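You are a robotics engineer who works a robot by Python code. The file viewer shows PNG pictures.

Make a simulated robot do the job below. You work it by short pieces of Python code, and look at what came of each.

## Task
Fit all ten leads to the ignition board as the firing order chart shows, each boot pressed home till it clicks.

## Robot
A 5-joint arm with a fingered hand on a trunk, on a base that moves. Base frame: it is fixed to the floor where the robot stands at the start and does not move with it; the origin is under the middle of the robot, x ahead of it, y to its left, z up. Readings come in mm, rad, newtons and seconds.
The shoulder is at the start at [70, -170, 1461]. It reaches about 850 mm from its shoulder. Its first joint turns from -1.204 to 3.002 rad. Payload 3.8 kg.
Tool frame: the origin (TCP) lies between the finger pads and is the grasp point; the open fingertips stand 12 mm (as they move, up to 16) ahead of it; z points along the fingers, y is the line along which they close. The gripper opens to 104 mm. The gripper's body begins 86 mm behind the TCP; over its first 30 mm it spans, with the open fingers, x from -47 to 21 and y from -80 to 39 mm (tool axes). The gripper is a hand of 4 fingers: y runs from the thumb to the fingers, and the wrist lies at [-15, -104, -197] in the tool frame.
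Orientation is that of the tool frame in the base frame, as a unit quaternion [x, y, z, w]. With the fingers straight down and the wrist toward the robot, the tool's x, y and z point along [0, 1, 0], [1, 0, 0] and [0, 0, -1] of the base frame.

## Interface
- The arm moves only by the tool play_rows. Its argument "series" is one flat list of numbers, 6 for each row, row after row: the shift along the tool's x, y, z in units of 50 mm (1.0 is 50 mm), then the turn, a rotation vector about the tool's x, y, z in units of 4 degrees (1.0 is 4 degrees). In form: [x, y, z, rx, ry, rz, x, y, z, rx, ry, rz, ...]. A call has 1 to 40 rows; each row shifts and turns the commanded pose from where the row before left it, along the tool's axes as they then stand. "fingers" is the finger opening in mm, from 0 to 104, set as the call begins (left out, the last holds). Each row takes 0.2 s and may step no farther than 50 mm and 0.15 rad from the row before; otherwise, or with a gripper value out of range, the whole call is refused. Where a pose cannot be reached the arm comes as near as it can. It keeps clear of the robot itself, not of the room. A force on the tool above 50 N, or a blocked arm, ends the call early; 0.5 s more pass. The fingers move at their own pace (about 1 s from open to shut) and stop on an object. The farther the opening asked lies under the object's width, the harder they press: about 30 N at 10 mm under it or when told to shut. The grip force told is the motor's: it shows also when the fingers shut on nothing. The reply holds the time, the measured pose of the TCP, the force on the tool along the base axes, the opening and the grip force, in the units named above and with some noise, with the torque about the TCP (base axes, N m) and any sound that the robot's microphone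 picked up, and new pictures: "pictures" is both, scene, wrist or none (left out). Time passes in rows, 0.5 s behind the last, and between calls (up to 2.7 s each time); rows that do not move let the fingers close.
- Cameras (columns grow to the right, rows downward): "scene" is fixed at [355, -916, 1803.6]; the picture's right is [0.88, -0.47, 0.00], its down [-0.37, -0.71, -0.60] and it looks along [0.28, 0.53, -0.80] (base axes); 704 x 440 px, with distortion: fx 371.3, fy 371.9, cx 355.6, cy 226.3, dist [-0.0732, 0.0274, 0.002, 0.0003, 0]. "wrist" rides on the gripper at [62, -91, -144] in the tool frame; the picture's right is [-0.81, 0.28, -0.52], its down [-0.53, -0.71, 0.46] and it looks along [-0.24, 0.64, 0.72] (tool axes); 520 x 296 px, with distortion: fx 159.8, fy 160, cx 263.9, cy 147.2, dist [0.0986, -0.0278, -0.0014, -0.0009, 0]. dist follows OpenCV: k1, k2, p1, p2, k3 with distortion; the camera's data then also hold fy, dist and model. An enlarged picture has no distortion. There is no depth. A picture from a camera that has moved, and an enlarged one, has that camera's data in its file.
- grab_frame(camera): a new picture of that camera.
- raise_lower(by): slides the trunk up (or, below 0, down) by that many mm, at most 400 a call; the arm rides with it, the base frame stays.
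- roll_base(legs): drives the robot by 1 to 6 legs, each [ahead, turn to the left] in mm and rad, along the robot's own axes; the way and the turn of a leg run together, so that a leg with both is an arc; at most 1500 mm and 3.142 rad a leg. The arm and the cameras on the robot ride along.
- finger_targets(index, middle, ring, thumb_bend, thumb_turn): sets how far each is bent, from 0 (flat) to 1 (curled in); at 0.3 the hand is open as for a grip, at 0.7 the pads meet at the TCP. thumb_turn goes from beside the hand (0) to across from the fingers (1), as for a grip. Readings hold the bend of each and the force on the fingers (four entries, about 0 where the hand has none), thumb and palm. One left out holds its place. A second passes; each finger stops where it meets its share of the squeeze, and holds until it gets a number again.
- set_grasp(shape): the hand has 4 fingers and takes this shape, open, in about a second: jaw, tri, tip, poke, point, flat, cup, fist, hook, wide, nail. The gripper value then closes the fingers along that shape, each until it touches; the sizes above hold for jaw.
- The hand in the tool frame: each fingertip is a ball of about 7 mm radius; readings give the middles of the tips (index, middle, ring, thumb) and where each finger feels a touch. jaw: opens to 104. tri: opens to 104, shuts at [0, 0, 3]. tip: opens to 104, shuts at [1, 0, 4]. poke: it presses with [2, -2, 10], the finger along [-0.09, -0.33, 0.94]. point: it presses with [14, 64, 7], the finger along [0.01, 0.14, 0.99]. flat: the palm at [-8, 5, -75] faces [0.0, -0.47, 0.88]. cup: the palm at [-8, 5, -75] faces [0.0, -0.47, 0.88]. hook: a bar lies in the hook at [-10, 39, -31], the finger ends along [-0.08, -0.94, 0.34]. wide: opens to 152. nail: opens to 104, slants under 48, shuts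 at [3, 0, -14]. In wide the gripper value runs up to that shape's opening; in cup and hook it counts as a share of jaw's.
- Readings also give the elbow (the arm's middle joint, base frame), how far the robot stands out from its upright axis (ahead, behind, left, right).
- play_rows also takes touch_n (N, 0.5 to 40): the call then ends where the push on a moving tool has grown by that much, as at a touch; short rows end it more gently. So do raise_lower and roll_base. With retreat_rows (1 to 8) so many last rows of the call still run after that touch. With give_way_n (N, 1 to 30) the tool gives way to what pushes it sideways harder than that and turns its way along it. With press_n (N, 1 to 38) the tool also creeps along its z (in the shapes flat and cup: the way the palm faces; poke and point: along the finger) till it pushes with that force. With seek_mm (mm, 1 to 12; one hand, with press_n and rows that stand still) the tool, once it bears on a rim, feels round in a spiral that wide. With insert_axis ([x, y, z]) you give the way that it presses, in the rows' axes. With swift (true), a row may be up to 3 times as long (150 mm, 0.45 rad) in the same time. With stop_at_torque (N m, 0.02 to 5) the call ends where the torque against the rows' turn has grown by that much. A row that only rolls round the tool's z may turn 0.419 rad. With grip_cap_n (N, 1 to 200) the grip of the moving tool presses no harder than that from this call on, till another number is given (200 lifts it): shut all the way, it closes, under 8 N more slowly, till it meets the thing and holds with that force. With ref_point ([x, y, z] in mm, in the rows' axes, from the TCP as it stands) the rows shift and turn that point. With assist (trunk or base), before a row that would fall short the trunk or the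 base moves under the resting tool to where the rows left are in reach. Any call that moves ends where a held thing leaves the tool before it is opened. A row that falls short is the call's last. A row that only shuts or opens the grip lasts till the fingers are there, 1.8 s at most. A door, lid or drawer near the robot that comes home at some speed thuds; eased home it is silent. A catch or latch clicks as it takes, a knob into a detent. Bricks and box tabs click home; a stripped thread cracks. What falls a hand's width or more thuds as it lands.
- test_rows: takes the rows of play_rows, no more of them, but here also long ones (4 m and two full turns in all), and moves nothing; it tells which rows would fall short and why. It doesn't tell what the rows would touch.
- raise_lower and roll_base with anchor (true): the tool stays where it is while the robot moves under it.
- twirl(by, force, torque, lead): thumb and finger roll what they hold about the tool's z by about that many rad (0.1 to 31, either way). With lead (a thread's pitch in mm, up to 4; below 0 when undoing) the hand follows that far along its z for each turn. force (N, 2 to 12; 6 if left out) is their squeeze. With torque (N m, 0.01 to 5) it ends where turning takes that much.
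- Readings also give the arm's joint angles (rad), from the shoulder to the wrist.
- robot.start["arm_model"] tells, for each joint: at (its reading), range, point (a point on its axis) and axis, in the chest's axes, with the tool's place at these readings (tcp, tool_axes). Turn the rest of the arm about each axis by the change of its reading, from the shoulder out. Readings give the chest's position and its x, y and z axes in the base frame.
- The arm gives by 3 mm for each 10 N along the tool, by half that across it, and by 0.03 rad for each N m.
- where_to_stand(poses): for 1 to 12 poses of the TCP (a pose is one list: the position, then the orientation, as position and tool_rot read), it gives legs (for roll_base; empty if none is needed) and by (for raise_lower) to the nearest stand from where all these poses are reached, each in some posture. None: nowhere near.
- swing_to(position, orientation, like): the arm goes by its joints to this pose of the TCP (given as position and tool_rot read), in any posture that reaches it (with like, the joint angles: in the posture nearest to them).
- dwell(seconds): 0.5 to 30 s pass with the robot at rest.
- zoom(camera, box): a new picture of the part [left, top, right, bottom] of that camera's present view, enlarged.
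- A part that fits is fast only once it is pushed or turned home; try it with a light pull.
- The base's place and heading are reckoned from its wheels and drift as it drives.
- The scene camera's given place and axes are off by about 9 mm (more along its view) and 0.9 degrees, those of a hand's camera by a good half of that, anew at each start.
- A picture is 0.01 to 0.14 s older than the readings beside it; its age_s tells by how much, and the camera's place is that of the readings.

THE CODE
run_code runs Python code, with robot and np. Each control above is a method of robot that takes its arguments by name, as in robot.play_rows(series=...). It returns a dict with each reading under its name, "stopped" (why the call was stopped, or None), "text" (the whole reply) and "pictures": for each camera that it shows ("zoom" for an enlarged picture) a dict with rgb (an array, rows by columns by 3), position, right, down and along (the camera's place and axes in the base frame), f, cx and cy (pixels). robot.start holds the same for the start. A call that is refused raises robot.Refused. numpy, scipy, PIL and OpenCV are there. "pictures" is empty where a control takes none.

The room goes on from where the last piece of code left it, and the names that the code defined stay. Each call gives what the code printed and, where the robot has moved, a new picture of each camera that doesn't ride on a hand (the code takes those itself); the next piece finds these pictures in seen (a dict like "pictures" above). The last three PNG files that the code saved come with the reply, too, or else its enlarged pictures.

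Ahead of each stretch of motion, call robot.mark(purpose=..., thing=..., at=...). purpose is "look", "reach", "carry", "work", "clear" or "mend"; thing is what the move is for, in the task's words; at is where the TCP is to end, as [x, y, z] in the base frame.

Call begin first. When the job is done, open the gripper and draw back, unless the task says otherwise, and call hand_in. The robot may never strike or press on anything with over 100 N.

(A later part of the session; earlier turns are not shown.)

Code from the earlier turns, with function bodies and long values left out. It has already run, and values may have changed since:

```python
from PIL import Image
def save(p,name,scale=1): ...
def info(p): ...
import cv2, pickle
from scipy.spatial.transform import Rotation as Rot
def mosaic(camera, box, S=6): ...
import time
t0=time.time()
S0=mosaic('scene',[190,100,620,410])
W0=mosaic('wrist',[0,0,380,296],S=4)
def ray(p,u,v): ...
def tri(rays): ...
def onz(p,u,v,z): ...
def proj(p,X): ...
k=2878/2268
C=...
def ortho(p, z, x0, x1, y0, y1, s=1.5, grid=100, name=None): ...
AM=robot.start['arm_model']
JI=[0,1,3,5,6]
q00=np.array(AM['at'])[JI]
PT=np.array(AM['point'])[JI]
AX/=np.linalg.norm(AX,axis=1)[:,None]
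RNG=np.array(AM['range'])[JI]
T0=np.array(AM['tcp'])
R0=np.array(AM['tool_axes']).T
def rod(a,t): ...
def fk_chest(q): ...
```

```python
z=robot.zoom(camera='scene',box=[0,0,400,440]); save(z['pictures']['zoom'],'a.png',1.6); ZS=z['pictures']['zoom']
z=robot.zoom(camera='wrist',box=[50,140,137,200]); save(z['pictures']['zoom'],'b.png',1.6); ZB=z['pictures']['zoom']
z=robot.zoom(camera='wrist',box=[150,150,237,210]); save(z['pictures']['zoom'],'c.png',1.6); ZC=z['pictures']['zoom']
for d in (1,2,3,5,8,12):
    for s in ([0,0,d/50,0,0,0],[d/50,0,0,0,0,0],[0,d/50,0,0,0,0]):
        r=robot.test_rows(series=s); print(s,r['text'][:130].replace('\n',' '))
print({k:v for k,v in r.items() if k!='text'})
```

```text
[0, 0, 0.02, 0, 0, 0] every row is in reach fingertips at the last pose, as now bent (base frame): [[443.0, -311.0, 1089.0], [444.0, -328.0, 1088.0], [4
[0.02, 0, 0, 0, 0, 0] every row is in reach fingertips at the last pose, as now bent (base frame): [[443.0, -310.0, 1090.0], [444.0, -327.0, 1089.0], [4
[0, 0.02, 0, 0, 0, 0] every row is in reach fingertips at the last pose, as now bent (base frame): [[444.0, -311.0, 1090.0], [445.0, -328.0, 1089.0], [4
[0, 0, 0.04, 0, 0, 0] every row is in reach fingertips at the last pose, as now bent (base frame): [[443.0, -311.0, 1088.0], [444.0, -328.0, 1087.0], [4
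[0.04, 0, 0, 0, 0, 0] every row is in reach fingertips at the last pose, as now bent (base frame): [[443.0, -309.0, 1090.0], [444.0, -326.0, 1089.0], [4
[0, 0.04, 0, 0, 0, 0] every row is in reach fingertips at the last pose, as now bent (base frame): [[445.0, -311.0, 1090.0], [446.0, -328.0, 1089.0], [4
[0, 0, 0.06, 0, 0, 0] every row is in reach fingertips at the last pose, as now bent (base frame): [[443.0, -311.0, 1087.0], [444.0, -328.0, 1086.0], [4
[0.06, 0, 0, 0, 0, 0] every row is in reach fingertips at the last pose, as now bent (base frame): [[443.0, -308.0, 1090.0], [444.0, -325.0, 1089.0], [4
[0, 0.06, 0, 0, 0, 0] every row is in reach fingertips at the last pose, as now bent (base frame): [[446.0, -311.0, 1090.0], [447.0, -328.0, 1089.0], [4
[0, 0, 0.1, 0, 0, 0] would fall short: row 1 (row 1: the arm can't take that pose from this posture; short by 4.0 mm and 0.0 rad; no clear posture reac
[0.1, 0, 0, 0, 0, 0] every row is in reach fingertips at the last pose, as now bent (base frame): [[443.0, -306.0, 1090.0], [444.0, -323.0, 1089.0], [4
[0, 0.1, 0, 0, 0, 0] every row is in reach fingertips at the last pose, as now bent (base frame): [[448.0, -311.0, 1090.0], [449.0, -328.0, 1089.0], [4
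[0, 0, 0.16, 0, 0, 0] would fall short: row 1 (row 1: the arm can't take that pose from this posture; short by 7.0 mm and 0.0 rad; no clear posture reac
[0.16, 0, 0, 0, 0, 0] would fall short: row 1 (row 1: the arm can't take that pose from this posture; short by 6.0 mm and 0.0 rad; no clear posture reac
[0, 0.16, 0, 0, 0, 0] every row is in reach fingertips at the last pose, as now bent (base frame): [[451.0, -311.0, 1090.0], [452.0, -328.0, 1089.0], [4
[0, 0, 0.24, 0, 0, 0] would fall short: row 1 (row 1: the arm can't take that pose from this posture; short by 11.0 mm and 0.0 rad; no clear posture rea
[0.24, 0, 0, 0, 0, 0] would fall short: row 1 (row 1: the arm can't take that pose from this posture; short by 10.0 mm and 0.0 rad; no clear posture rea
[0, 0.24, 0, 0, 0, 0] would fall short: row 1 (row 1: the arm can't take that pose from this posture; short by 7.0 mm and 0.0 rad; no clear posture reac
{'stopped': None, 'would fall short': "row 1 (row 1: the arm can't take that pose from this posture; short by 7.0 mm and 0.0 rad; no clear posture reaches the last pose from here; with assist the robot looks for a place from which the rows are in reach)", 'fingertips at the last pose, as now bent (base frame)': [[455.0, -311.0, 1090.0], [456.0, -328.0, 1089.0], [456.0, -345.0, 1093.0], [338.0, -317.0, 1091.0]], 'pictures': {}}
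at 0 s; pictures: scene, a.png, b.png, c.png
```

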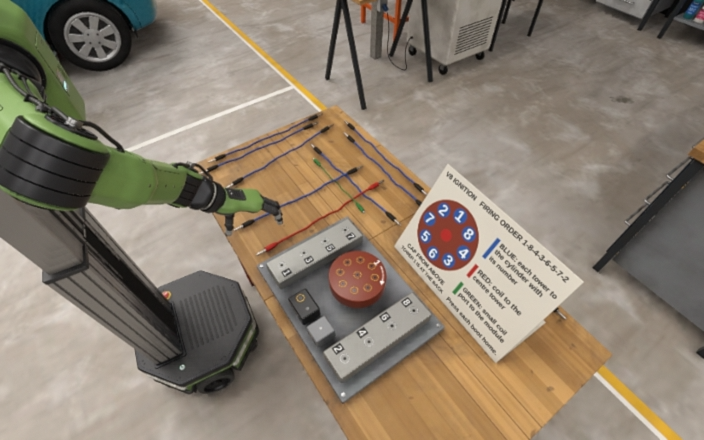

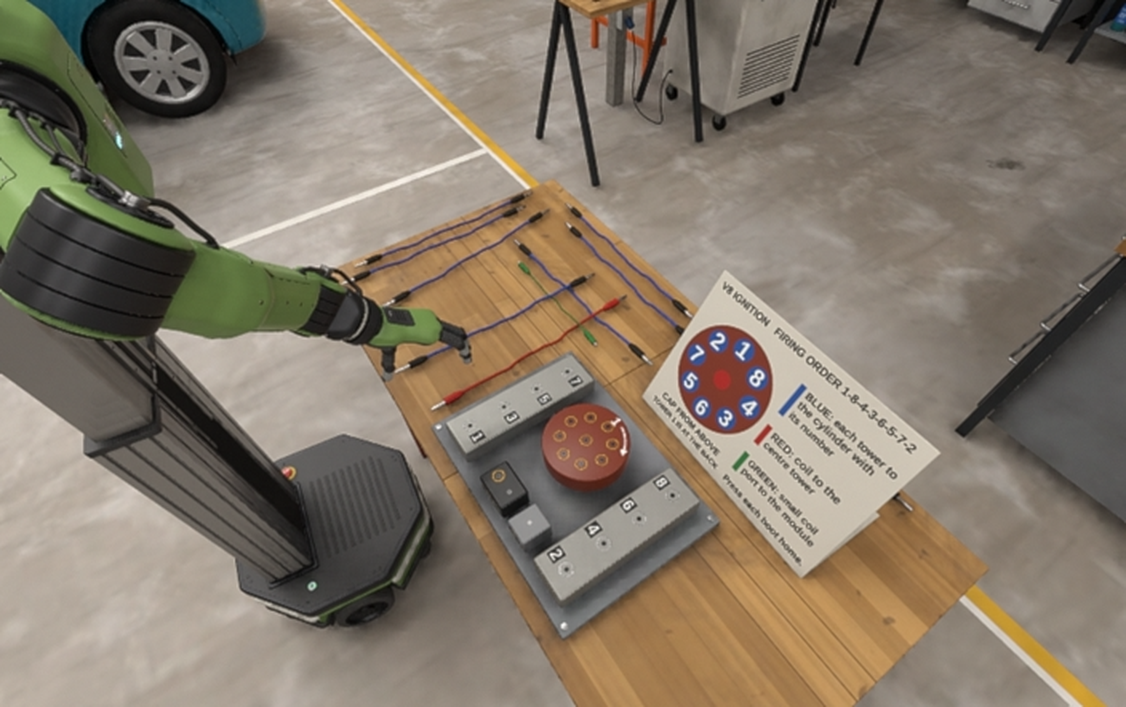

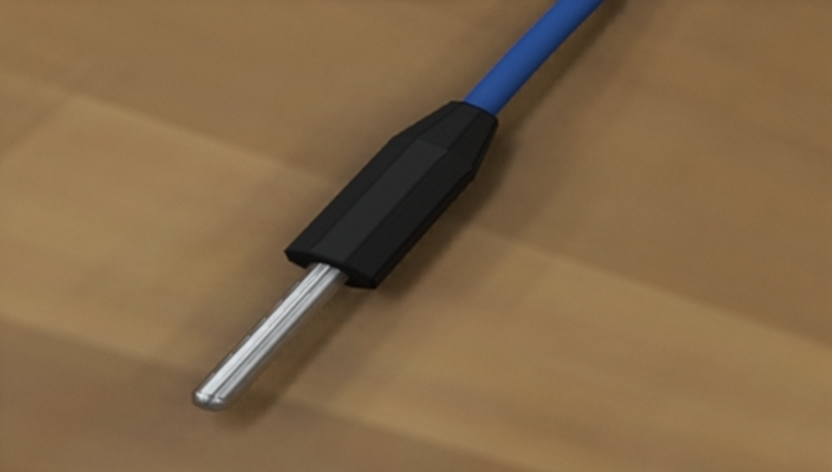

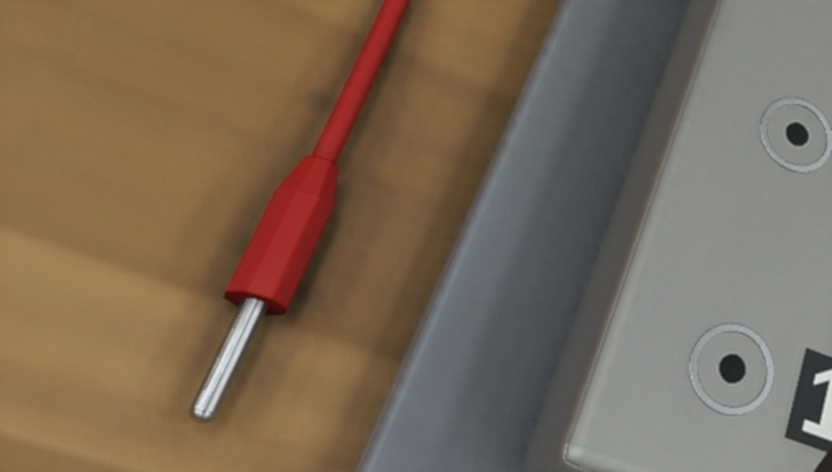

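```python
print('leg1',tri([ray(S0,397*k,963*k),ray(W0,235,846)]), onz(S0,397*k,963*k,0), onz(W0,235,846,0))
for uv in [(1067,1037),(1210,1055),(1178,1096),(1278,1115)]: print(uv,onz(W0,*uv,0))
# base top corners in the scene
for uv in [(145,891),(325,942),(395,1117),(300,1345),(75,1450)]: print('base',onz(S0,uv[0]*k,uv[1]*k,280))
for uv in [(185,902),(445,975)]: print('baseW',onz(W0,*uv,280))
print(tri([ray(S0,142*k,912*k),ray(W0,150,936)]), tri([ray(S0,355*k,1121*k),ray(W0,383,1013)]),tri([ray(S0,297*k,959*k),ray(W0,150,936)]))
for uv in [(272,583),(315,565),(300,490)]: print('col',onz(ZS,uv[0]/1.6,uv[1]/1.6,280))
Z=np.array([0,0,1.])
def hv(a): return np.array([np.cos(np.radians(a)),np.sin(np.radians(a)),0])
def Rz(a): return rod(Z,a)
SH=np.array([69.92,-169.25,0.1]); WT=np.array([-15.04,-104.44,-197.23]); A6=R0.T@AX[4]
def R_pick(h,th,phi=0):
    hh=hv(h);t=np.radians(th)
    z=np.cos(t)*hh-np.sin(t)*Z;x=-np.sin(t)*hh-np.cos(t)*Z
    return rod(hh,np.radians(phi))@np.stack([x,np.cross(z,x),z],1)
def R_ins(e,th):
    ee=hv(e);t=np.radians(th)
    z=-np.cos(t)*Z+np.sin(t)*ee;x=np.cos(t)*ee+np.sin(t)*Z
    return np.stack([x,np.cross(z,x),z],1)
L1=np.hypot(339.55,29.7);L2=np.hypot(283.4,29.6);d1=np.arctan2(29.7,339.55);d2=np.arctan2(29.6,283.4)
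def ik_chest(P,R):
    """all branches: (q, residual angle out of the arm plane)"""
    W=P+R@WT-SH; a=R@A6; D=np.linalg.norm(W); out=[]
    c=(D*D-L1*L1-L2*L2)/(2*L1*L2)
    if abs(c)>1: return out
    q3=np.arccos(c)+d1+d2
    wu=339.55+283.4*np.cos(q3)+29.6*np.sin(q3); wa=29.7+283.4*np.sin(q3)-29.6*np.cos(q3)
    s=-W[1]/wu
    if abs(s)>1: return out
    for q1 in (np.arcsin(s),np.pi-np.arcsin(s)):
        q0=np.arctan2(W[2],W[0])-np.arctan2(-wu*np.cos(q1),wa); q0=(q0+2)%(2*np.pi)-2
        f=np.array([np.cos(q0),0,np.sin(q0)]); u=np.cos(q1)*np.array([np.sin(q0),0,-np.cos(q0)])+np.array([0,-np.sin(q1),0])
        n=np.cross(u,f)
        q5=np.arctan2(a@f,a@u)-q3; q5=(q5+np.pi)%(2*np.pi)-np.pi
        a2=np.cos(q3+q5)*u+np.sin(q3+q5)*f
        x=R[:,0]; x0=-n; q6=np.arctan2(np.cross(x0,x)@a2,x0@x)
        out.append((np.array([q0,q1,q3,q5,q6]),np.arcsin(np.clip(a@n,-1,1))))
    return out
print(q00,ik_chest(T0,R0))
qq=np.array([.3,.7,1.2,.5,-1.]);P,R,_,_=fk_chest(qq);print(ik_chest(P,R))
```

```text
leg1 (array([ 285.47,  259.94, -130.83]), [8.628700159593985, 8.628700159593953]) [298.18 181.2    0.  ] [278.36 209.98   0.  ]
(1067, 1037) [ 440.46 -972.43    0.  ]
(1210, 1055) [  509.94 -1303.26     0.  ]
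(1178, 1096) [  425.34 -1238.32     0.  ]
(1278, 1115) [  463.39 -1495.09     0.  ]
base [110.66 204.44 280.  ]
base [252.15  65.54 280.  ]
base [ 255.53 -139.23  280.  ]
base [ 120.22 -297.05  280.  ]
base [ -66.31 -293.05  280.  ]
baseW [234.07  97.19 280.  ]
baseW [ 247.19 -112.41  280.  ]
(array([191.74, -20.02, 572.07]), [41.85440458994829, 41.85440458994831]) (array([206.29, -74.32, 181.14]), [7.072297505009058, 7.07229750500908]) (array([203.56, 140.69, 155.21]), [8.239675788805762, 8.2396757888057])
col [-161.27 -155.13  280.  ]
col [ -52.13 -160.18  280.  ]
col [-44.31  77.17 280.  ]
[-0.92  1.95  2.29 -0.72  1.95] [(array([-0.44,  1.19,  2.29, -0.91,  1.18]), np.float64(-0.4501946818413617)), (array([-0.92,  1.95,  2.29, -0.72,  1.95]), np.float64(-0.0003776819190109694))]
[(array([ 0.3,  0.7,  1.2,  0.5, -1. ]), np.float64(-0.00010263548168274307)), (array([-1.51,  2.44,  1.2 , -1.66,  1.69]), np.float64(0.7341781033378518))]
at 0 s; pictures: none, as the robot has not moved
```

```python
import os; print(os.cpu_count())
for uv in [(145,891),(325,942),(395,1117),(300,1345),(75,1450)]: print('base',onz(S0,uv[0]*k,uv[1]*k,185))
for uv in [(272,583),(315,565),(300,490)]: print('col',onz(ZS,uv[0]/1.6,uv[1]/1.6,185))
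def ony(p,u,v,y):
    o,d=ray(p,u,v); return o+d*(y-o[1])/d[1]
for uv in [(88,450),(160,428),(135,372),(0,365)]: print('sleeve',ony(ZS,uv[0]/1.6,uv[1]/1.6,-135))
for uv in [(152,190),(140,150),(100,90),(45,10),(120,140)]: print('chest',ony(ZS,uv[0]/1.6,uv[1]/1.6,0),ony(ZS,uv[0]/1.6,uv[1]/1.6,100))
z=robot.zoom(camera='scene',box=[0,0,260,260]); save(z['pictures']['zoom'],'a.png',1.6)
z=robot.zoom(camera='wrist',box=[220,110,330,260]); save(z['pictures']['zoom'],'b.png',1.6)
z=robot.zoom(camera='wrist',box=[230,220,420,296]); save(z['pictures']['zoom'],'c.png',1.6)
```

```text
2
base [ 95.42 274.3  185.  ]
base [245.73 126.74 185.  ]
base [249.33 -90.8  185.  ]
base [ 105.58 -258.46  185.  ]
base [ -92.58 -254.2   185.  ]
col [-193.46 -107.69  185.  ]
col [ -77.52 -113.06  185.  ]
col [-69.21 139.09 185.  ]
sleeve [-160.12 -135.    967.86]
sleeve [ -56.79 -135.    957.45]
sleeve [ -16.85 -135.   1095.23]
sleeve [-132.01 -135.   1184.82]
chest [ 124.47    0.   1292.72] [  99.3   100.   1236.95]
chest [ 142.3     0.   1352.21] [ 119.08  100.   1302.93]
chest [ 143.82    0.   1436.09] [ 120.77  100.   1395.97]
chest [ 144.01    0.   1528.33] [ 120.98  100.   1498.28]
chest [ 128.55    0.   1371.26] [ 103.83  100.   1324.06]
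at 0 s; pictures: a.png, b.png, c.png
```

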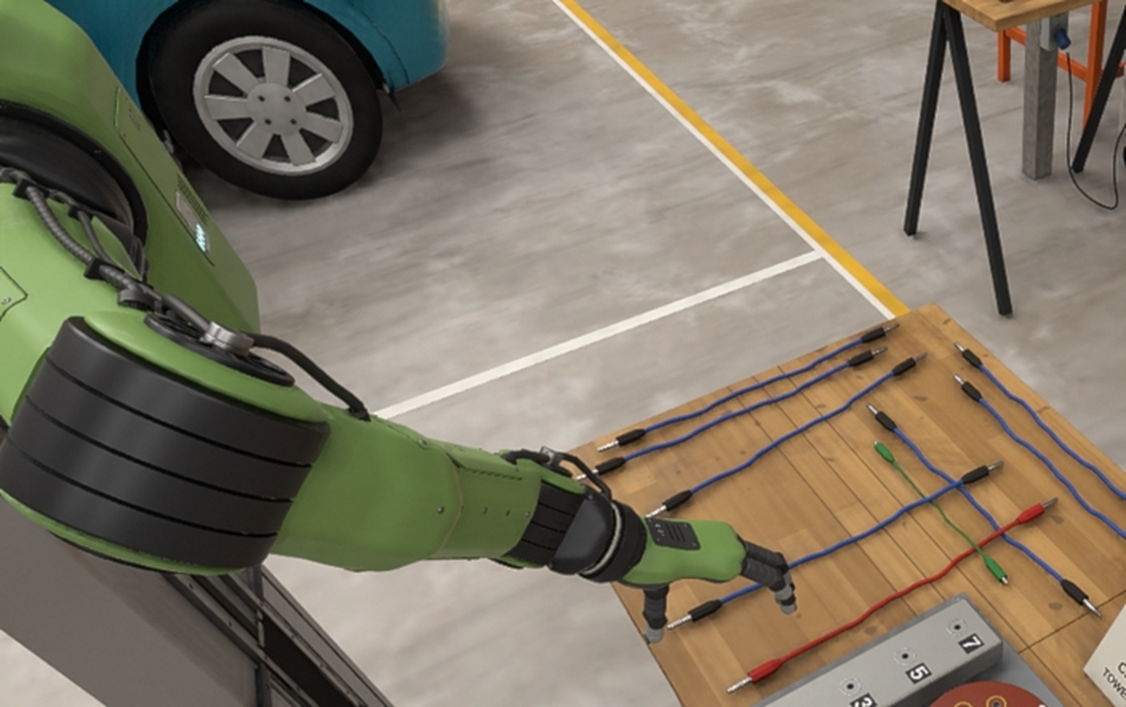

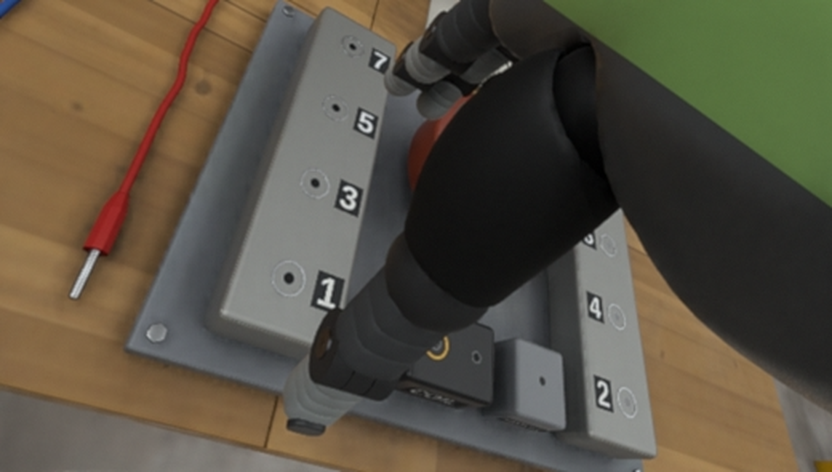

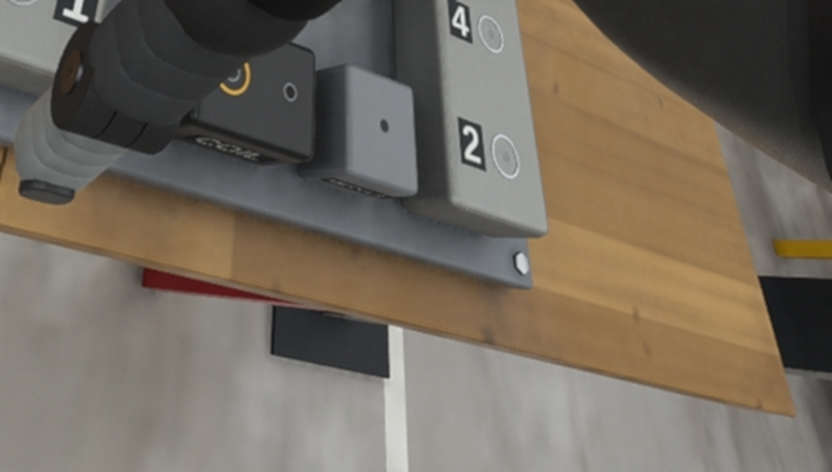

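```python
ZT=842.
def R_pickB(h,th,phi=0):
    hh=hv(h);t=np.radians(th)
    z=np.cos(t)*hh-np.sin(t)*Z;x=np.sin(t)*hh+np.cos(t)*Z
    return rod(hh,np.radians(phi))@np.stack([x,np.cross(z,x),z],1)
def R_insB(e,th):
    ee=hv(e);t=np.radians(th)
    z=-np.cos(t)*Z+np.sin(t)*ee;x=-np.cos(t)*ee-np.sin(t)*Z
    return np.stack([x,np.cross(z,x),z],1)
def ikv(W,a,x,br):
    """vectorised: W wrist rel. shoulder (chest axes), a last axis, x tool x"""
    D=np.linalg.norm(W,axis=-1); c=(D*D-L1*L1-L2*L2)/(2*L1*L2)
    with np.errstate(invalid='ignore'):
        q3=np.arccos(c)+d1+d2
        wu=339.55+283.4*np.cos(q3)+29.6*np.sin(q3); wa=29.7+283.4*np.sin(q3)-29.6*np.cos(q3)
        q1=np.arcsin(-W[...,1]/wu)
    if br: q1=np.pi-q1
    q0=np.arctan2(W[...,2],W[...,0])-np.arctan2(-wu*np.cos(q1),wa); q0=(q0+2)%(2*np.pi)-2
    f=np.stack([np.cos(q0),0*q0,np.sin(q0)],-1); u=np.stack([np.cos(q1)*np.sin(q0),-np.sin(q1),-np.cos(q1)*np.cos(q0)],-1)
    n=np.cross(u,f); q5=np.arctan2((a*f).sum(-1),(a*u).sum(-1))-q3; q5=(q5+np.pi)%(2*np.pi)-np.pi
    a2=np.cos(q3+q5)[...,None]*u+np.sin(q3+q5)[...,None]*f
    q6=np.arctan2((np.cross(-n,x)*a2).sum(-1),(-n*x).sum(-1))
    return np.stack([q0,q1,q3,q5,q6],-1),(a*n).sum(-1),339.55*u+29.7*f
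LO=RNG[:,0]+np.array([.12,.1,.35,.15,.15]); HI=RNG[:,1]-np.array([.1,.1,.12,.15,.15])
HC=np.arange(1090,1481,10.)
def stands(P,R,bx,by,psis,HC=HC):
    """solutions (psi,hc,q,elbow) for a pose"""
    out=[]; W=P+R@WT
    for ps in psis:
        Rb=Rz(np.radians(ps)); Wc=(W-np.stack([0*HC+bx,0*HC+by,HC],1))@Rb-SH
        a=Rb.T@R@A6; x=Rb.T@R[:,0]
        for br in (0,1):
            q,g,el=ikv(Wc,a,x,br)
            for i in np.where(g[:-1]*g[1:]<=0)[0]:
                t=g[i]/(g[i]-g[i+1]); qq=q[i]+(q[i+1]-q[i])*t; hc=HC[i]+(HC[i+1]-HC[i])*t
                E=Rb@(el[i]+SH)+[bx,by,hc]
                if np.all(qq>LO)&np.all(qq<HI) and E[2]>1010 and abs(q[i]-q[i+1]).max()<.5: out.append((ps,hc,qq,E))
    return out
def rngs(s):
    p=sorted(set(x[0] for x in s)); o=[]
    for v in p:
        if o and v-o[-1][1]<=3: o[-1][1]=v
        else: o.append([v,v])
    return ' '.join('%d..%d'%tuple(x) for x in o) or '-'
PL={'redF':(830,-150,8),'B4F':(795,-50,3),'B3F':(808,213,13),'B2F':(760,260,8),'B1F':(795,305,8),'B5R':(812,-297,-80),'gR':(740,-215,-85),'B6R':(930,-300,-82),'B7R':(967,-230,-85),
'B5L':(730,105,97),'gL':(700,50,95),'B6L':(872,110,95),'B7L':(908,180,95),'redN':(420,-226,187),'B4N':(385,-105,183),'B3N':(410,97,193),'B2N':(345,210,183),'B1N':(385,252,183)}
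psis=np.arange(-70,125,2)
for b in [(0,0),(90,-100),(120,-350)]:
    print('base',b)
    for n,(x,y,h) in PL.items():
        P=np.array([x,y,ZT+8])
        print('  ',n,'A40',rngs(stands(P,R_pick(h,40),*b,psis)),'| A55',rngs(stands(P,R_pick(h,55),*b,psis)),'| B50',rngs(stands(P,R_pickB(h,50),*b,psis)))
```

```text
base (0, 0)
   redF A40 52..62 78..78 | A55 54..54 60..60 | B50 48..64
   B4F A40 44..44 52..70 96..96 | A55 46..52 58..76 92..96 | B50 56..72
   B3F A40 66..66 72..88 114..114 | A55 68..74 82..94 110..112 | B50 80..90
   B2F A40 68..68 74..88 | A55 66..74 82..100 116..124 | B50 84..92
   B1F A40 74..76 80..94 124..124 | A55 74..82 90..102 120..120 | B50 92..96
   B5R A40 42..62 | A55 28..36 | B50 -
   gR A40 46..80 | A55 36..66 | B50 -
   B6R A40 - | A55 - | B50 -
   B7R A40 - | A55 - | B50 -
   B5L A40 - | A55 - | B50 50..54 62..80 110..110
   gL A40 - | A55 - | B50 42..46 54..76
   B6L A40 - | A55 - | B50 76..80
   B7L A40 - | A55 - | B50 -
   redN A40 40..42 | A55 36..36 | B50 14..14
   B4N A40 - | A55 - | B50 22..26
   B3N A40 - | A55 - | B50 50..58
   B2N A40 - | A55 - | B50 60..66 112..124
   B1N A40 - | A55 - | B50 64..72 88..124
base (90, -100)
   redF A40 40..40 48..70 | A55 40..46 54..78 94..98 | B50 54..62
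   B4F A40 44..46 50..70 | A55 44..52 58..82 112..112 | B50 66..66
   B3F A40 70..72 78..92 | A55 68..76 84..104 122..124 | B50 88..92
   B2F A40 72..78 82..84 | A55 68..80 88..106 | B50 -
   B1F A40 78..82 90..94 | A55 74..88 96..112 | B50 100..106
   B5R A40 46..90 | A55 36..80 | B50 -
   gR A40 52..98 | A55 46..84 | B50 -
   B6R A40 52..68 | A55 40..50 | B50 -
   B7R A40 62..70 | A55 52..58 | B50 -
   B5L A40 74..76 88..92 | A55 72..78 | B50 58..58 66..76
   gL A40 62..70 82..98 | A55 60..66 | B50 50..52 56..68
   B6L A40 - | A55 - | B50 76..90 108..116
   B7L A40 - | A55 - | B50 86..96 114..116
   redN A40 - | A55 - | B50 16..20
   B4N A40 - | A55 - | B50 30..36
   B3N A40 - | A55 - | B50 60..72
   B2N A40 - | A55 - | B50 76..78 90..124
   B1N A40 - | A55 - | B50 78..84 92..124
base (120, -350)
   redF A40 60..60 66..80 | A55 56..64 74..94 122..124 | B50 78..80
   B4F A40 68..76 | A55 62..74 84..98 | B50 -
   B3F A40 94..100 108..116 | A55 94..104 116..122 | B50 -
   B2F A40 72..74 110..110 118..120 | A55 120..120 124..124 | B50 -
   B1F A40 - | A55 - | B50 -
   B5R A40 68..100 | A55 62..90 | B50 -
   gR A40 84..104 | A55 74..92 | B50 -
   B6R A40 72..86 | A55 64..78 | B50 -
   B7R A40 84..88 | A55 74..80 | B50 -
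   B5L A40 - | A55 - | B50 42..42 82..82 88..96
   gL A40 88..88 98..110 | A55 88..94 104..114 | B50 44..44 56..86
   B6L A40 - | A55 - | B50 -
   B7L A40 - | A55 - | B50 -
   redN A40 - | A55 - | B50 50..60
   B4N A40 - | A55 - | B50 66..70 86..86 112..124
   B3N A40 - | A55 - | B50 90..94 102..102 106..124
   B2N A40 - | A55 - | B50 102..106 116..124
   B1N A40 - | A55 - | B50 106..108 118..124
at 0 s; pictures: none, as the robot has not moved
```

```python
SK={'c1':(422,-345,908),'c7':(637,-316,908),'c2':(461,-661,908),'c8':(675,-632,908),'cap':(590,-480,925),'coil':(428,-465,912),'mod':(442,-566,912)}
for b in [(0,0),(90,-100),(120,-350)]:
    print('base',b)
    for n,X in SK.items():
        P=np.array(X)+[0,0,25.]
        print('  ',n,' | '.join('%d: %s'%(e,rngs(stands(P,R_ins(e,42),*b,psis))) for e in (-45,-20,0,25,50,75,100,135,160)))
```

```text
base (0, 0)
   c1 -45: 40..40 | -20: 36..44 | 0: - | 25: -18..-2 | 50: -12..-8 -2..8 | 75: -12..-8 2..20 | 100: -8..0 14..46 60..60 | 135: 2..14 18..18 | 160: 8..12
   c7 -45: - | -20: 32..34 | 0: 22..34 | 25: 8..28 | 50: 22..30 82..82 | 75: 10..18 26..46 70..72 | 100: 18..24 32..48 64..64 | 135: - | 160: -
   c2 -45: 2..18 | -20: -10..16 46..52 | 0: -38..-28 -2..8 54..60 | 25: -2..-2 2..18 38..46 | 50: -4..-2 10..16 32..32 | 75: - | 100: - | 135: - | 160: -
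   c8 -45: 32..34 | -20: 14..24 | 0: -4..2 | 25: 10..10 | 50: - | 75: - | 100: - | 135: - | 160: -
   cap -45: 24..26 | -20: 12..28 | 0: 2..24 40..40 80..82 | 25: -6..0 18..18 72..72 | 50: 4..8 14..34 58..62 | 75: 8..12 22..34 50..50 | 100: - | 135: - | 160: -
   coil -45: - | -20: 2..8 30..34 | 0: -8..2 | 25: -22..-22 -4..-4 | 50: -16..-12 -4..10 | 75: -12..-6 4..30 46..48 | 100: -4..2 16..32 | 135: 10..20 | 160: -
   mod -45: 6..10 | -20: -6..8 32..36 | 0: -20..2 66..66 | 25: -2..6 56..56 | 50: -14..-8 2..22 38..46 | 75: -6..0 8..22 | 100: - | 135: - | 160: -
base (90, -100)
   c1 -45: - | -20: - | 0: - | 25: -26..-26 | 50: -4..0 | 75: -6..14 | 100: -14..-6 6..30 | 135: -6..8 72..74 | 160: 0..6
   c7 -45: - | -20: - | 0: 56..66 | 25: 20..26 | 50: 18..18 | 75: 6..12 20..32 | 100: 10..16 22..22 26..48 70..74 | 135: 20..28 38..64 | 160: 28..40
   c2 -45: 2..2 | -20: -12..0 14..14 | 0: -30..-8 | 25: -18..-16 -12..-2 | 50: -22..-14 -6..18 | 75: -14..-10 2..20 36..36 | 100: -2..4 12..16 | 135: - | 160: -
   c8 -45: 18..26 | -20: 8..28 | 0: -2..24 72..80 | 25: -10..-4 16..26 64..66 | 50: 4..8 16..32 48..54 | 75: 12..16 26..26 | 100: - | 135: - | 160: -
   cap -45: - | -20: 20..20 | 0: 6..16 | 25: -40..-34 -12..6 | 50: -4..-2 6..14 | 75: -6..2 8..28 | 100: 2..8 20..42 | 135: 14..24 34..42 | 160: -
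   coil -45: 38..40 | -20: - | 0: - | 25: -16..-14 | 50: -22..-20 -12..0 | 75: -22..-18 -6..12 | 100: -16..-8 6..34 | 135: -8..4 | 160: -4..-2
   mod -45: - | -20: -4..0 | 0: -14..-8 | 25: -18..-18 -14..-10 | 50: -26..-20 -10..4 | 75: -20..-14 -6..-6 -2..24 42..44 | 100: -14..-6 10..32 | 135: -4..6 | 160: -
base (120, -350)
   c1 -45: - | -20: - | 0: - | 25: - | 50: - | 75: - | 100: 36..44 | 135: - | 160: 28..34
   c7 -45: - | -20: - | 0: 84..86 | 25: - | 50: - | 75: 36..38 | 100: 28..32 40..52 | 135: 32..38 52..72 | 160: 38..48 52..52 60..94
   c2 -45: 48..48 | -20: - | 0: - | 25: -20..-20 | 50: -10..0 | 75: -20..-14 -4..14 | 100: -16..-6 4..30 | 135: -6..8 | 160: -2..2
   c8 -45: - | -20: - | 0: 24..28 50..54 | 25: 10..20 | 50: 10..10 16..20 | 75: 2..10 18..34 | 100: 8..16 26..52 68..68 | 135: 20..30 40..54 | 160: 30..40
   cap -45: - | -20: - | 0: - | 25: - | 50: 4..6 | 75: 18..28 | 100: 8..12 24..38 | 135: 14..26 36..64 | 160: 22..38
   coil -45: - | -20: - | 0: - | 25: - | 50: 2..2 | 75: 14..20 | 100: 12..34 | 135: 2..14 | 160: 10..18
   mod -45: - | -20: - | 0: - | 25: -26..-26 | 50: -2..0 | 75: -2..16 | 100: -14..-8 2..2 8..28 | 135: -4..8 | 160: 2..8
at 0 s; pictures: none, as the robot has not moved
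```

```python
from scipy.optimize import least_squares, minimize
from scipy import ndimage as ndi
def patch(p,X,half=20,s=6,ax=None):
    g=(np.arange(int(2*half*s)+1)/s-half)
    a,b=np.meshgrid(g,g)
    ex,ey=(np.array([1.,0,0]),np.array([0,1.,0])) if ax is None else ax
    P=np.asarray(X)+(-b)[...,None]*ex+(-a)[...,None]*ey
    q=proj(p,P).astype(np.float32)
    return cv2.remap(p['rgb'],q[...,0],q[...,1],cv2.INTER_LINEAR)
def ring_fit(p,X,rmax=14,search=3,rmin=0):
    """centre of radial symmetry in the horizontal plane; returns pixel, point, score"""
    img=cv2.GaussianBlur(p['rgb'].astype(np.float32),(0,0),.7)
    rr=np.arange(max(rmin,.5),rmax,.25); aa=np.linspace(0,2*np.pi,48,endpoint=False)
    O=np.stack([np.outer(rr,np.cos(aa)),np.outer(rr,np.sin(aa)),np.zeros((len(rr),48))],-1)
    def sc(d):
        q=proj(p,O+X+[d[0],d[1],0]).astype(np.float32); v=cv2.remap(img,q[...,0],q[...,1],cv2.INTER_LINEAR)
        g=np.diff(v,axis=0).mean(1); return -(g**2).sum()
    G=np.arange(-search,search+.01,.5); best=min(((sc((a,b)),a,b) for a in G for b in G))
    r=minimize(sc,best[1:],method='Nelder-Mead',options=dict(xatol=.02,fatol=1e-2,initial_simplex=np.array(best[1:])+np.array([[0,0],[.3,0],[0,.3]])))
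    Y=X+[r.x[0],r.x[1],0]; return proj(p,Y),Y,-r.fun
Sd={'c1':(537.5,863.5),'c3':(642,805.5),'c5':(742.5,750),'c7':(838,697),'c2':(835.5,1308),'c4':(951,1227.5),'c6':(1060,1151),'c8':(1163.5,1079),
'coil':(625.5,1018.5),'coilS':(659,1069),'mod':(722,1163.5),'C':(896.5,908),'T1':(963,867),'T8':(978.5,920.5),'T4':(945.5,969),'T3':(881.5,982),'T6':(827,951),'T5':(814.5,895.5),'T7':(849.5,850),'T2':(910,838.5)}
Suv={};Wuv={};tiles=[]
for n,(u,v) in Sd.items():
    zz=925 if n[0] in 'TC' else 910
    uv,Y,s=ring_fit(S0,onz(S0,u*k,v*k,zz),rmax=6 if n in('coilS','mod') else 14); Suv[n]=uv; print(n,Y,round(s)); tiles.append(patch(S0,Y,16,4))
for n in ['c1','c3','c5','c7','c2','c4','c6','coilS','mod']:
    uv,Y,s=ring_fit(W0,onz(W0,*C[n][1],910),rmax=6 if n in('coilS','mod') else 14); Wuv[n]=uv; print('W',n,Y,round(s)); tiles.append(patch(W0,Y,16,4))
tiles+= [tiles[0]*0]
Image.fromarray(np.vstack([np.hstack(tiles[i:i+10]) for i in (0,10,20)])).save('a.png')
```

```text
c1 [ 420.63 -347.87  910.  ] 9171
c3 [ 491.28 -339.24  910.  ] 8304
c5 [ 561.92 -330.67  910.  ] 7579
c7 [ 632.6 -322.   910. ] 6860
c2 [ 459.97 -660.43  910.  ] 13019
c4 [ 530.98 -651.68  910.  ] 9958
c6 [ 601.92 -642.89  910.  ] 8402
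c8 [ 672.84 -634.15  910.  ] 7867
coil [ 428.11 -464.51  910.  ] 17410
coilS [ 432.73 -500.8   910.  ] 4822
mod [ 440.87 -565.4   910.  ] 3367
C [ 589.92 -480.37  925.  ] 8822
T1 [ 636.91 -474.54  925.  ] 9349
T8 [ 627.41 -509.38  925.  ] 9793
T4 [ 595.86 -527.27  925.  ] 9747
T3 [ 560.84 -517.71  925.  ] 8619
T6 [ 542.82 -486.21  925.  ] 8563
T5 [ 552.39 -451.36  925.  ] 9560
T7 [ 583.94 -433.51  925.  ] 9530
T2 [ 618.93 -443.09  925.  ] 9221
W c1 [ 421.61 -344.21  910.  ] 5538
W c3 [ 494.47 -333.78  910.  ] 3657
W c5 [ 566.85 -323.51  910.  ] 2958
W c7 [ 638.86 -313.29  910.  ] 2525
W c2 [ 465.9  -667.03  910.  ] 1137
W c4 [ 538.35 -656.07  910.  ] 740
W c6 [ 610.44 -645.2   910.  ] 394
W coilS [ 435.97 -502.64  910.  ] 2015
W mod [ 444.98 -569.02  910.  ] 1472
at 0 s; pictures: a.png
```

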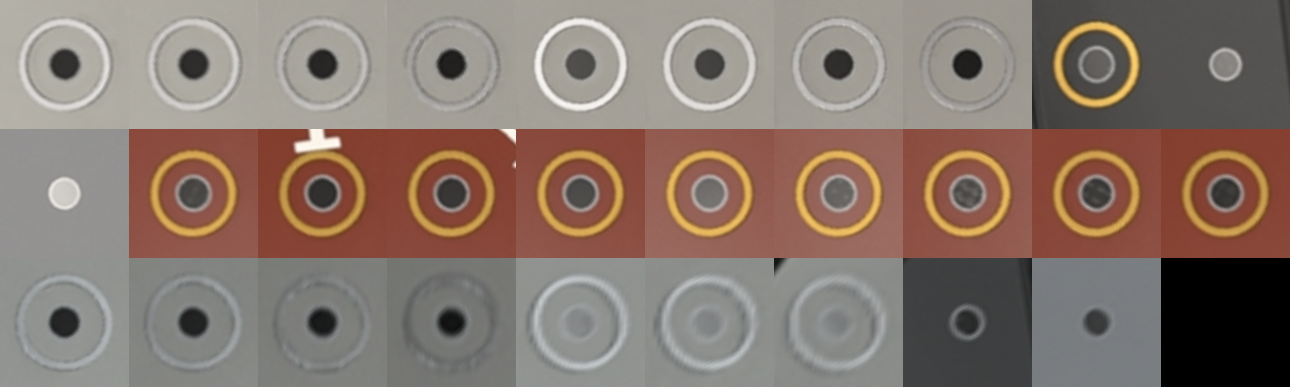

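```python
def show(s,step=1):
    for x in s[::step]: print('   psi %d hc %.0f'%x[:2],x[2],'elbow',x[3].round())
psis=np.arange(-40,100,4)
for nm,P,R in [('B4F',np.array([795,-50,850.]),R_pick(3,42)),('c7 e55',np.array([633,-320,935.]),R_ins(55,42)),('c7 e80',np.array([633,-320,935.]),R_ins(80,42)),('T7 e80',np.array([584,-433,950.]),R_ins(80,42)),
  ('tail h20',np.array([620,-130,850.]),R_pick(20,42)),('tail h50',np.array([620,-100,850.]),R_pick(50,42)),('tail h90',np.array([600,0,850.]),R_pick(90,42)),('tail h0',np.array([620,-150,850.]),R_pick(0,42))]:
    print(nm); show(stands(P,R,0,0,psis))
```

```text
B4F
   psi 44 hc 1094 [-0.55  1.74  1.41  0.23  0.62] elbow [ 438. -279. 1124.]
   psi 56 hc 1244 [-0.54  1.3   1.12  0.33  0.3 ] elbow [ 442. -237. 1158.]
   psi 60 hc 1283 [-0.5   1.19  0.97  0.42  0.22] elbow [ 438. -213. 1162.]
   psi 64 hc 1314 [-0.46  1.1   0.79  0.52  0.16] elbow [ 438. -185. 1169.]
   psi 68 hc 1336 [-0.41  1.03  0.6   0.64  0.12] elbow [ 439. -155. 1173.]
   psi 96 hc 1166 [ 2.83  2.06  0.9  -1.68 -2.77] elbow [ 468.   44. 1024.]
c7 e55
   psi 16 hc 1232 [-0.66  1.7   1.73 -0.29  2.78] elbow [ 250. -456. 1243.]
   psi 24 hc 1331 [-0.59  1.29  1.53 -0.22  2.45] elbow [ 242. -436. 1240.]
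   psi 28 hc 1393 [-0.51  1.09  1.34 -0.11  2.27] elbow [ 238. -407. 1244.]
   psi 32 hc 1456 [-0.4   0.91  1.07  0.05  2.12] elbow [ 246. -367. 1260.]
   psi 80 hc 1175 [ 2.79  2.13  1.4  -1.83 -0.46] elbow [ 448.  -99. 1018.]
c7 e80
   psi 12 hc 1126 [-0.56  1.91  1.49  0.37  2.7 ] elbow [ 252. -447. 1207.]
   psi 16 hc 1189 [-0.61  1.75  1.45  0.34  2.57] elbow [ 254. -453. 1214.]
   psi 24 hc 1282 [-0.65  1.48  1.3   0.37  2.38] elbow [ 279. -432. 1246.]
   psi 28 hc 1319 [-0.65  1.36  1.2   0.42  2.31] elbow [ 294. -417. 1270.]
   psi 32 hc 1353 [-0.63  1.26  1.08  0.48  2.24] elbow [ 290. -401. 1256.]
   psi 36 hc 1382 [-0.61  1.16  0.95  0.56  2.19] elbow [ 297. -380. 1258.]
   psi 40 hc 1406 [-0.58  1.08  0.79  0.65  2.15] elbow [ 308. -359. 1265.]
   psi 44 hc 1424 [-0.54  1.02  0.61  0.75  2.12] elbow [ 320. -331. 1260.]
   psi 64 hc 1378 [ 2.8   2.23  0.47 -1.46 -0.98] elbow [ 390. -208. 1192.]
   psi 68 hc 1327 [ 2.81  2.2   0.7  -1.64 -0.91] elbow [ 407. -185. 1151.]
T7 e80
   psi 8 hc 1149 [-0.59  1.83  1.24  0.67  2.57] elbow [ 206. -475. 1204.]
   psi 12 hc 1207 [-0.63  1.69  1.19  0.66  2.47] elbow [ 210. -475. 1212.]
   psi 24 hc 1317 [-0.66  1.37  0.92  0.76  2.27] elbow [ 257. -438. 1260.]
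   psi 28 hc 1341 [-0.65  1.28  0.8   0.83  2.23] elbow [ 263. -421. 1248.]
   psi 32 hc 1359 [-0.63  1.21  0.66  0.91  2.19] elbow [ 278. -406. 1260.]
   psi 36 hc 1370 [-0.61  1.15  0.5   1.    2.17] elbow [ 293. -379. 1239.]
   psi 56 hc 1261 [ 2.65  2.07  0.59 -1.77 -0.86] elbow [ 370. -288. 1132.]
tail h20
   psi 24 hc 1101 [-0.55  1.79  1.8   0.38  0.32] elbow [ 324. -404. 1147.]
   psi 28 hc 1161 [-0.63  1.64  1.74  0.37  0.19] elbow [ 332. -399. 1160.]
   psi 36 hc 1247 [-0.71  1.39  1.57  0.43  0.01] elbow [ 356. -369. 1208.]
   psi 40 hc 1281 [-0.72  1.29  1.47  0.48 -0.06] elbow [ 342. -361. 1193.]
   psi 44 hc 1313 [-0.73  1.19  1.37  0.54 -0.12] elbow [ 344. -343. 1203.]
   psi 48 hc 1342 [-0.72  1.09  1.25  0.61 -0.16] elbow [ 344. -323. 1207.]
   psi 52 hc 1368 [-0.7   1.01  1.11  0.69 -0.2 ] elbow [ 349. -304. 1221.]
   psi 56 hc 1391 [-0.67  0.93  0.97  0.78 -0.24] elbow [ 348. -275. 1216.]
   psi 60 hc 1411 [-0.63  0.86  0.8   0.88 -0.26] elbow [ 352. -246. 1217.]
   psi 64 hc 1425 [-0.58  0.81  0.6   0.99 -0.28] elbow [ 357. -220. 1220.]
tail h50
   psi 32 hc 1102 [-0.65  1.82  1.47  1.    0.07] elbow [ 386. -347. 1150.]
   psi 36 hc 1154 [-0.74  1.72  1.41  0.99 -0.03] elbow [ 393. -341. 1165.]
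   psi 52 hc 1268 [-0.87  1.35  1.11  1.1  -0.24] elbow [ 427. -274. 1218.]
   psi 56 hc 1286 [-0.88  1.27  1.02  1.15 -0.27] elbow [ 422. -264. 1211.]
   psi 60 hc 1301 [-0.88  1.2   0.92  1.2  -0.3 ] elbow [ 417. -249. 1201.]
   psi 64 hc 1313 [-0.88  1.12  0.82  1.26 -0.32] elbow [ 418. -231. 1201.]
   psi 68 hc 1322 [-0.86  1.05  0.7   1.34 -0.34] elbow [ 417. -210. 1194.]
   psi 72 hc 1327 [-0.84  0.99  0.56  1.42 -0.35] elbow [ 418. -193. 1194.]
   psi 76 hc 1327 [-0.81  0.93  0.4   1.52 -0.36] elbow [ 417. -172. 1183.]
tail h90
   psi 48 hc 1114 [-0.9   1.91  1.19  1.5  -0.31] elbow [ 481. -198. 1163.]
   psi 52 hc 1150 [-0.97  1.83  1.14  1.49 -0.37] elbow [ 489. -183. 1175.]
   psi 56 hc 1177 [-1.03  1.74  1.08  1.49 -0.43] elbow [ 487. -183. 1178.]
tail h0
   psi 32 hc 1244 [-0.63  1.31  1.77  0.01  0.1 ] elbow [ 304. -399. 1165.]
   psi 36 hc 1291 [-0.63  1.16  1.64  0.08 -0.01] elbow [ 295. -381. 1167.]
   psi 40 hc 1337 [-0.61  1.03  1.49  0.18 -0.1 ] elbow [ 295. -360. 1186.]
   psi 44 hc 1379 [-0.58  0.92  1.31  0.28 -0.17] elbow [ 295. -334. 1201.]
   psi 48 hc 1419 [-0.53  0.82  1.11  0.41 -0.23] elbow [ 298. -302. 1213.]
   psi 52 hc 1453 [-0.46  0.75  0.88  0.55 -0.27] elbow [ 306. -260. 1218.]
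   psi 56 hc 1477 [-0.38  0.69  0.62  0.71 -0.3 ] elbow [ 317. -227. 1230.]
at 0 s; pictures: none, as the robot has not moved
```

```python
from scipy.interpolate import PchipInterpolator
class G: pass
G.last=robot.start; G.cmd=(T0.copy(),R0.copy()); G.q=q00.copy(); G.log=[]
def chest(r=None):
    r=r or G.last; A=np.array(r['chest axes']).T; return np.array(r['chest position'],float),Rot.from_matrix(A).as_matrix()
def tool(r=None):
    r=r or G.last; return np.array(r['position'],float),Rot.from_quat(r['tool_rot']).as_matrix()
def qread(r=None): return np.array((r or G.last)['joint angles'])[JI]
def logR(R): return Rot.from_matrix(R).as_rotvec()
def fk(q):
    R=np.eye(3);t=np.zeros(3)
    for i in range(5):
        Ri=rod(AX[i],q[i]-q00[i]); t=t+R@(PT[i]-Ri@PT[i]); R=R@Ri
    return R@T0+t,R@R0
def fkw(q,ch=None,dz=0):
    c,A=ch or chest(); p,R=fk(q); return c+A@p+[0,0,dz],A@R
def q_of(p,R,q0):
    def f(q):
        a,B=fk(q); return np.r_[a-p,200*logR(B@R.T)]
    s=least_squares(f,q0); return s.x,s.fun
def brief(r):
    p,R=tool(r)
    print('t',r.get('time_s'),'stop',r['stopped'],'pos',p,'F',r['wrist_force'],'M',r['moment'],'gap',r['finger_gap'],'grip',r['finger_force'],'hc',r['chest position'][2],'psi %.1f'%np.degrees(np.arctan2(r['chest axes'][0][1],r['chest axes'][0][0])),{a:b for a,b in r.items() if a not in robot.start})
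def took(r,quiet=False):
    G.last=r; G.log.append({a:b for a,b in r.items() if a!='pictures'})
    if not quiet: brief(r)
    return r
def resync():
    c,A=chest(); p,R=tool(); G.cmd=(A.T@(p-c),A.T@R); G.q,_=q_of(*G.cmd,qread())
def rows_of(poses):
    p,R=G.cmd; out=[]
    for a,B in poses:
        out+=list(R.T@(a-p)/50)+list(np.degrees(logR(R.T@B))/4); p,R=a,B
    return [float(x) for x in out]
def qpath(qs,v=42,w=.135,ease=True):
    qs=np.array([G.q]+list(qs)); 
    d=[0]
    for a,b in zip(qs[:-1],qs[1:]):
        pa,Ra=fk(a);pb,Rb=fk(b); d.append(d[-1]+max(np.linalg.norm(pa-pb)/v,np.linalg.norm(logR(Ra.T@Rb))/w,1e-4))
    sp=PchipInterpolator(d,qs); s=np.linspace(0,d[-1],200); F=[fk(x) for x in sp(s)]
    L=np.r_[0,np.cumsum([max(np.linalg.norm(a[0]-b[0])/v,np.linalg.norm(logR(a[1].T@b[1]))/w) for a,b in zip(F[:-1],F[1:])])]+s*1e-9
    if ease and L[-1]>1.2:
        n=int(np.ceil(L[-1]+1.4)); wt=np.ones(n); wt[0]=wt[-1]=.45
        if n>=5: wt[1]=wt[-2]=.85
    else: n=max(1,int(np.ceil(L[-1]))); wt=np.ones(n)
    return list(sp(np.interp(np.cumsum(wt)/wt.sum()*L[-1],L,s)))
def play(qs,still=0,test=True,quiet=False,**kw):
    poses=[fk(q) for q in qs]; rows=rows_of(poses)+[0.]*(6*still)
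    assert len(rows)<=240,len(rows)
    if test:
        t=robot.test_rows(series=rows)
        if 'would fall short' in t: raise Exception(t['text'])
    r=robot.play_rows(series=rows,**kw); took(r,quiet)
    if r['stopped']: resync()
    elif len(qs): G.cmd=poses[-1]; G.q=np.array(qs[-1])
    return r
def trunk(by,**kw): return took(robot.raise_lower(by=float(by),**kw))
def turn(psi,ahead=0):
    c,A=chest(); d=np.radians(psi)-np.arctan2(A[1,0],A[0,0]); return took(robot.roll_base(legs=[[float(ahead),float(d)]]))
def chest_at(psi,hc,b=None):
    c,A=chest(); b=c[:2] if b is None else b
    return np.array([b[0],b[1],hc]),Rz(np.radians(psi))
def solve_pose(P,R,ch,q0,wrot=200):
    def f(x):
        a,B=fkw(x[:5],ch,x[5]); return np.r_[a-P,wrot*logR(B@R.T)]
    s=least_squares(f,np.r_[q0,0.],x_scale=[1,1,1,1,1,300]); return s.x[:5],s.x[5],np.abs(s.fun).max()
ch=chest_at(60,1283)
qp,dz,e=solve_pose(np.array([795,-50,850.]),R_pick(3,42),ch,np.array([-.5,1.19,.97,.42,.22])); print(qp,dz,e)
path=qpath([qp]); print(len(path))
for q in path: print(fkw(q,chest_at(60,1459.5))[0])
print(robot.test_rows(series=rows_of([fk(q) for q in path]))['text'])
```

```text
[-0.5   1.19  0.97  0.41  0.22] -0.6578639817279857 2.984279490192421e-13
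13
[ 484.13  175.06 1090.71]
[ 517.05  174.91 1088.51]
[ 555.63  171.05 1086.93]
[ 593.59  163.07 1085.96]
[ 630.4   150.85 1085.09]
[ 665.48  134.34 1083.76]
[ 698.16  113.58 1081.39]
[ 727.67   88.72 1077.35]
[ 753.09   60.14 1070.99]
[ 773.41   28.46 1061.72]
[ 787.54   -5.33 1049.04]
[ 793.91  -34.65 1035.41]
[ 795.    -50.   1027.16]
every row is in reach
fingertips at the last pose, as now bent (base frame): [[403.0, -680.0, 1022.0], [410.0, -690.0, 1034.0], [415.0, -697.0, 1049.0], [306.0, -747.0, 1027.0]]
at 0 s; pictures: scene
```

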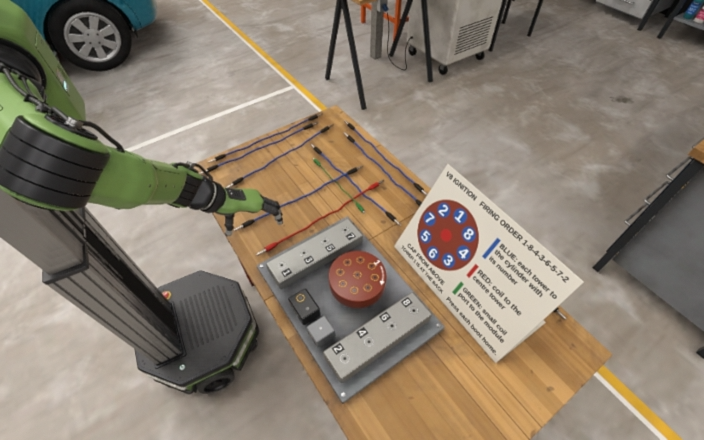

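```python
robot.mark(purpose='reach',thing='blue lead for cylinder 7, first boot',at=[795,-50,850])
took(robot.set_grasp(shape='tip')); print(G.last['text'])
turn(60)
W1=mosaic('wrist',[0,0,380,296],S=4); W1['r']=G.last; save(W1,'W1.png',.6)
qp,dz,e=solve_pose(np.array([795,-50,850.]),R_pick(3,42),chest(),qp); print(qp,dz,e); hc_pick=chest()[0][2]+dz
play(qpath([qp]),fingers=40); print(G.last['text'])
W2=mosaic('wrist',[0,0,380,296],S=4); W2['r']=G.last; save(W2,'W2.png',.6)
z=robot.zoom(camera='scene',box=[260,100,380,200]); S2=z['pictures']['zoom']; S2['r']=G.last; save(S2,'a.png')
```

```text
t 0.9 stop None pos [ 384.6 -317.2 1092.9] F [0.7, 0.2, 0.1] M [0.0, 0.03, 0.0] gap 102.9 grip 0.0 hc 1459.5 psi 0.0 {}
time_s: 0.9
position: [384.6, -317.2, 1092.9]
tool_rot: [0.707, 0.707, -0.001, 0.0]
wrist_force: [0.7, 0.2, 0.1]
moment: [0.0, 0.03, 0.0]
finger_gap: 102.9
finger_force: 0.0
shape: tip
bend: [0.31, 0.9, 0.92, 0.3, 0.97]
finger forces: [0.0, 0.0, 0.1, 0.0, 0.1, 0.0]
fingertips: [[1.4, 57.8, 2.3], [-9.3, -5.2, -42.2], [-25.1, -6.9, -50.1], [-0.3, -58.5, 1.9]]
joint angles: [-0.925, 1.953, 0.0, 2.29, 0.0, -0.719, 1.953]
elbow: [190.1, -484.6, 1513.4]
trunk travel left (down, up): [-913.0, 27.0]
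robot x, y, heading: [-0.1, 0.7, -0.002]
stands out: [451.0, 272.0, 309.0, 564.0]
chest position: [0.1, -0.7, 1459.5]
chest axes: [[1.0, 0.0, 0.0], [0.0, 1.0, 0.0003], [0.0, -0.0003, 1.0]]
t 4.2 stop None pos [ 460.7  189.7 1092.7] F [-0.8, 1.0, -0.3] M [0.06, -0.02, -0.03] gap 104.0 grip 0.1 hc 1459.5 psi 62.0 {}
[-0.48  1.14  0.89  0.46  0.19] -159.52879986834475 2.2737367544323206e-13
t 7.3 stop None pos [ 795.   -50.9 1009.2] F [-0.1, 0.2, -0.3] M [0.01, -0.02, -0.02] gap 40.2 grip 0.0 hc 1459.2 psi 62.0 {"joints allow a turn about the tool's z of": [0.0, 0.0]}
time_s: 7.3
position: [795.0, -50.9, 1009.2]
tool_rot: [-0.022, 0.913, 0.013, 0.407]
wrist_force: [-0.1, 0.2, -0.3]
moment: [0.01, -0.02, -0.02]
finger_gap: 40.2
finger_force: 0.0
shape: tip
bend: [0.54, 0.93, 0.95, 0.55, 1.0]
finger forces: [0.0, 0.0, 0.0, 0.1, 0.0, 0.0]
fingertips: [[-0.1, 26.2, 3.6], [-9.0, -3.8, -46.6], [-24.9, -7.2, -55.1], [-0.2, -27.5, 3.4]]
joint angles: [-0.478, 1.136, 0.0, 0.883, 0.0, 0.468, 0.183]
elbow: [436.2, -197.8, 1320.0]
joints allow a turn about the tool's z of: [0.0, 0.0]
trunk travel left (down, up): [-913.0, 27.0]
robot x, y, heading: [-1.4, 3.2, 1.086]
stands out: [367.0, 272.0, 309.0, 754.0]
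chest position: [0.5, -0.4, 1459.2]
chest axes: [[0.4701, 0.8826, -0.0001], [-0.8826, 0.4701, 0.0003], [0.0003, 0.0, 1.0]]
at 7 s; pictures: scene, W1.png, W2.png, a.png
```

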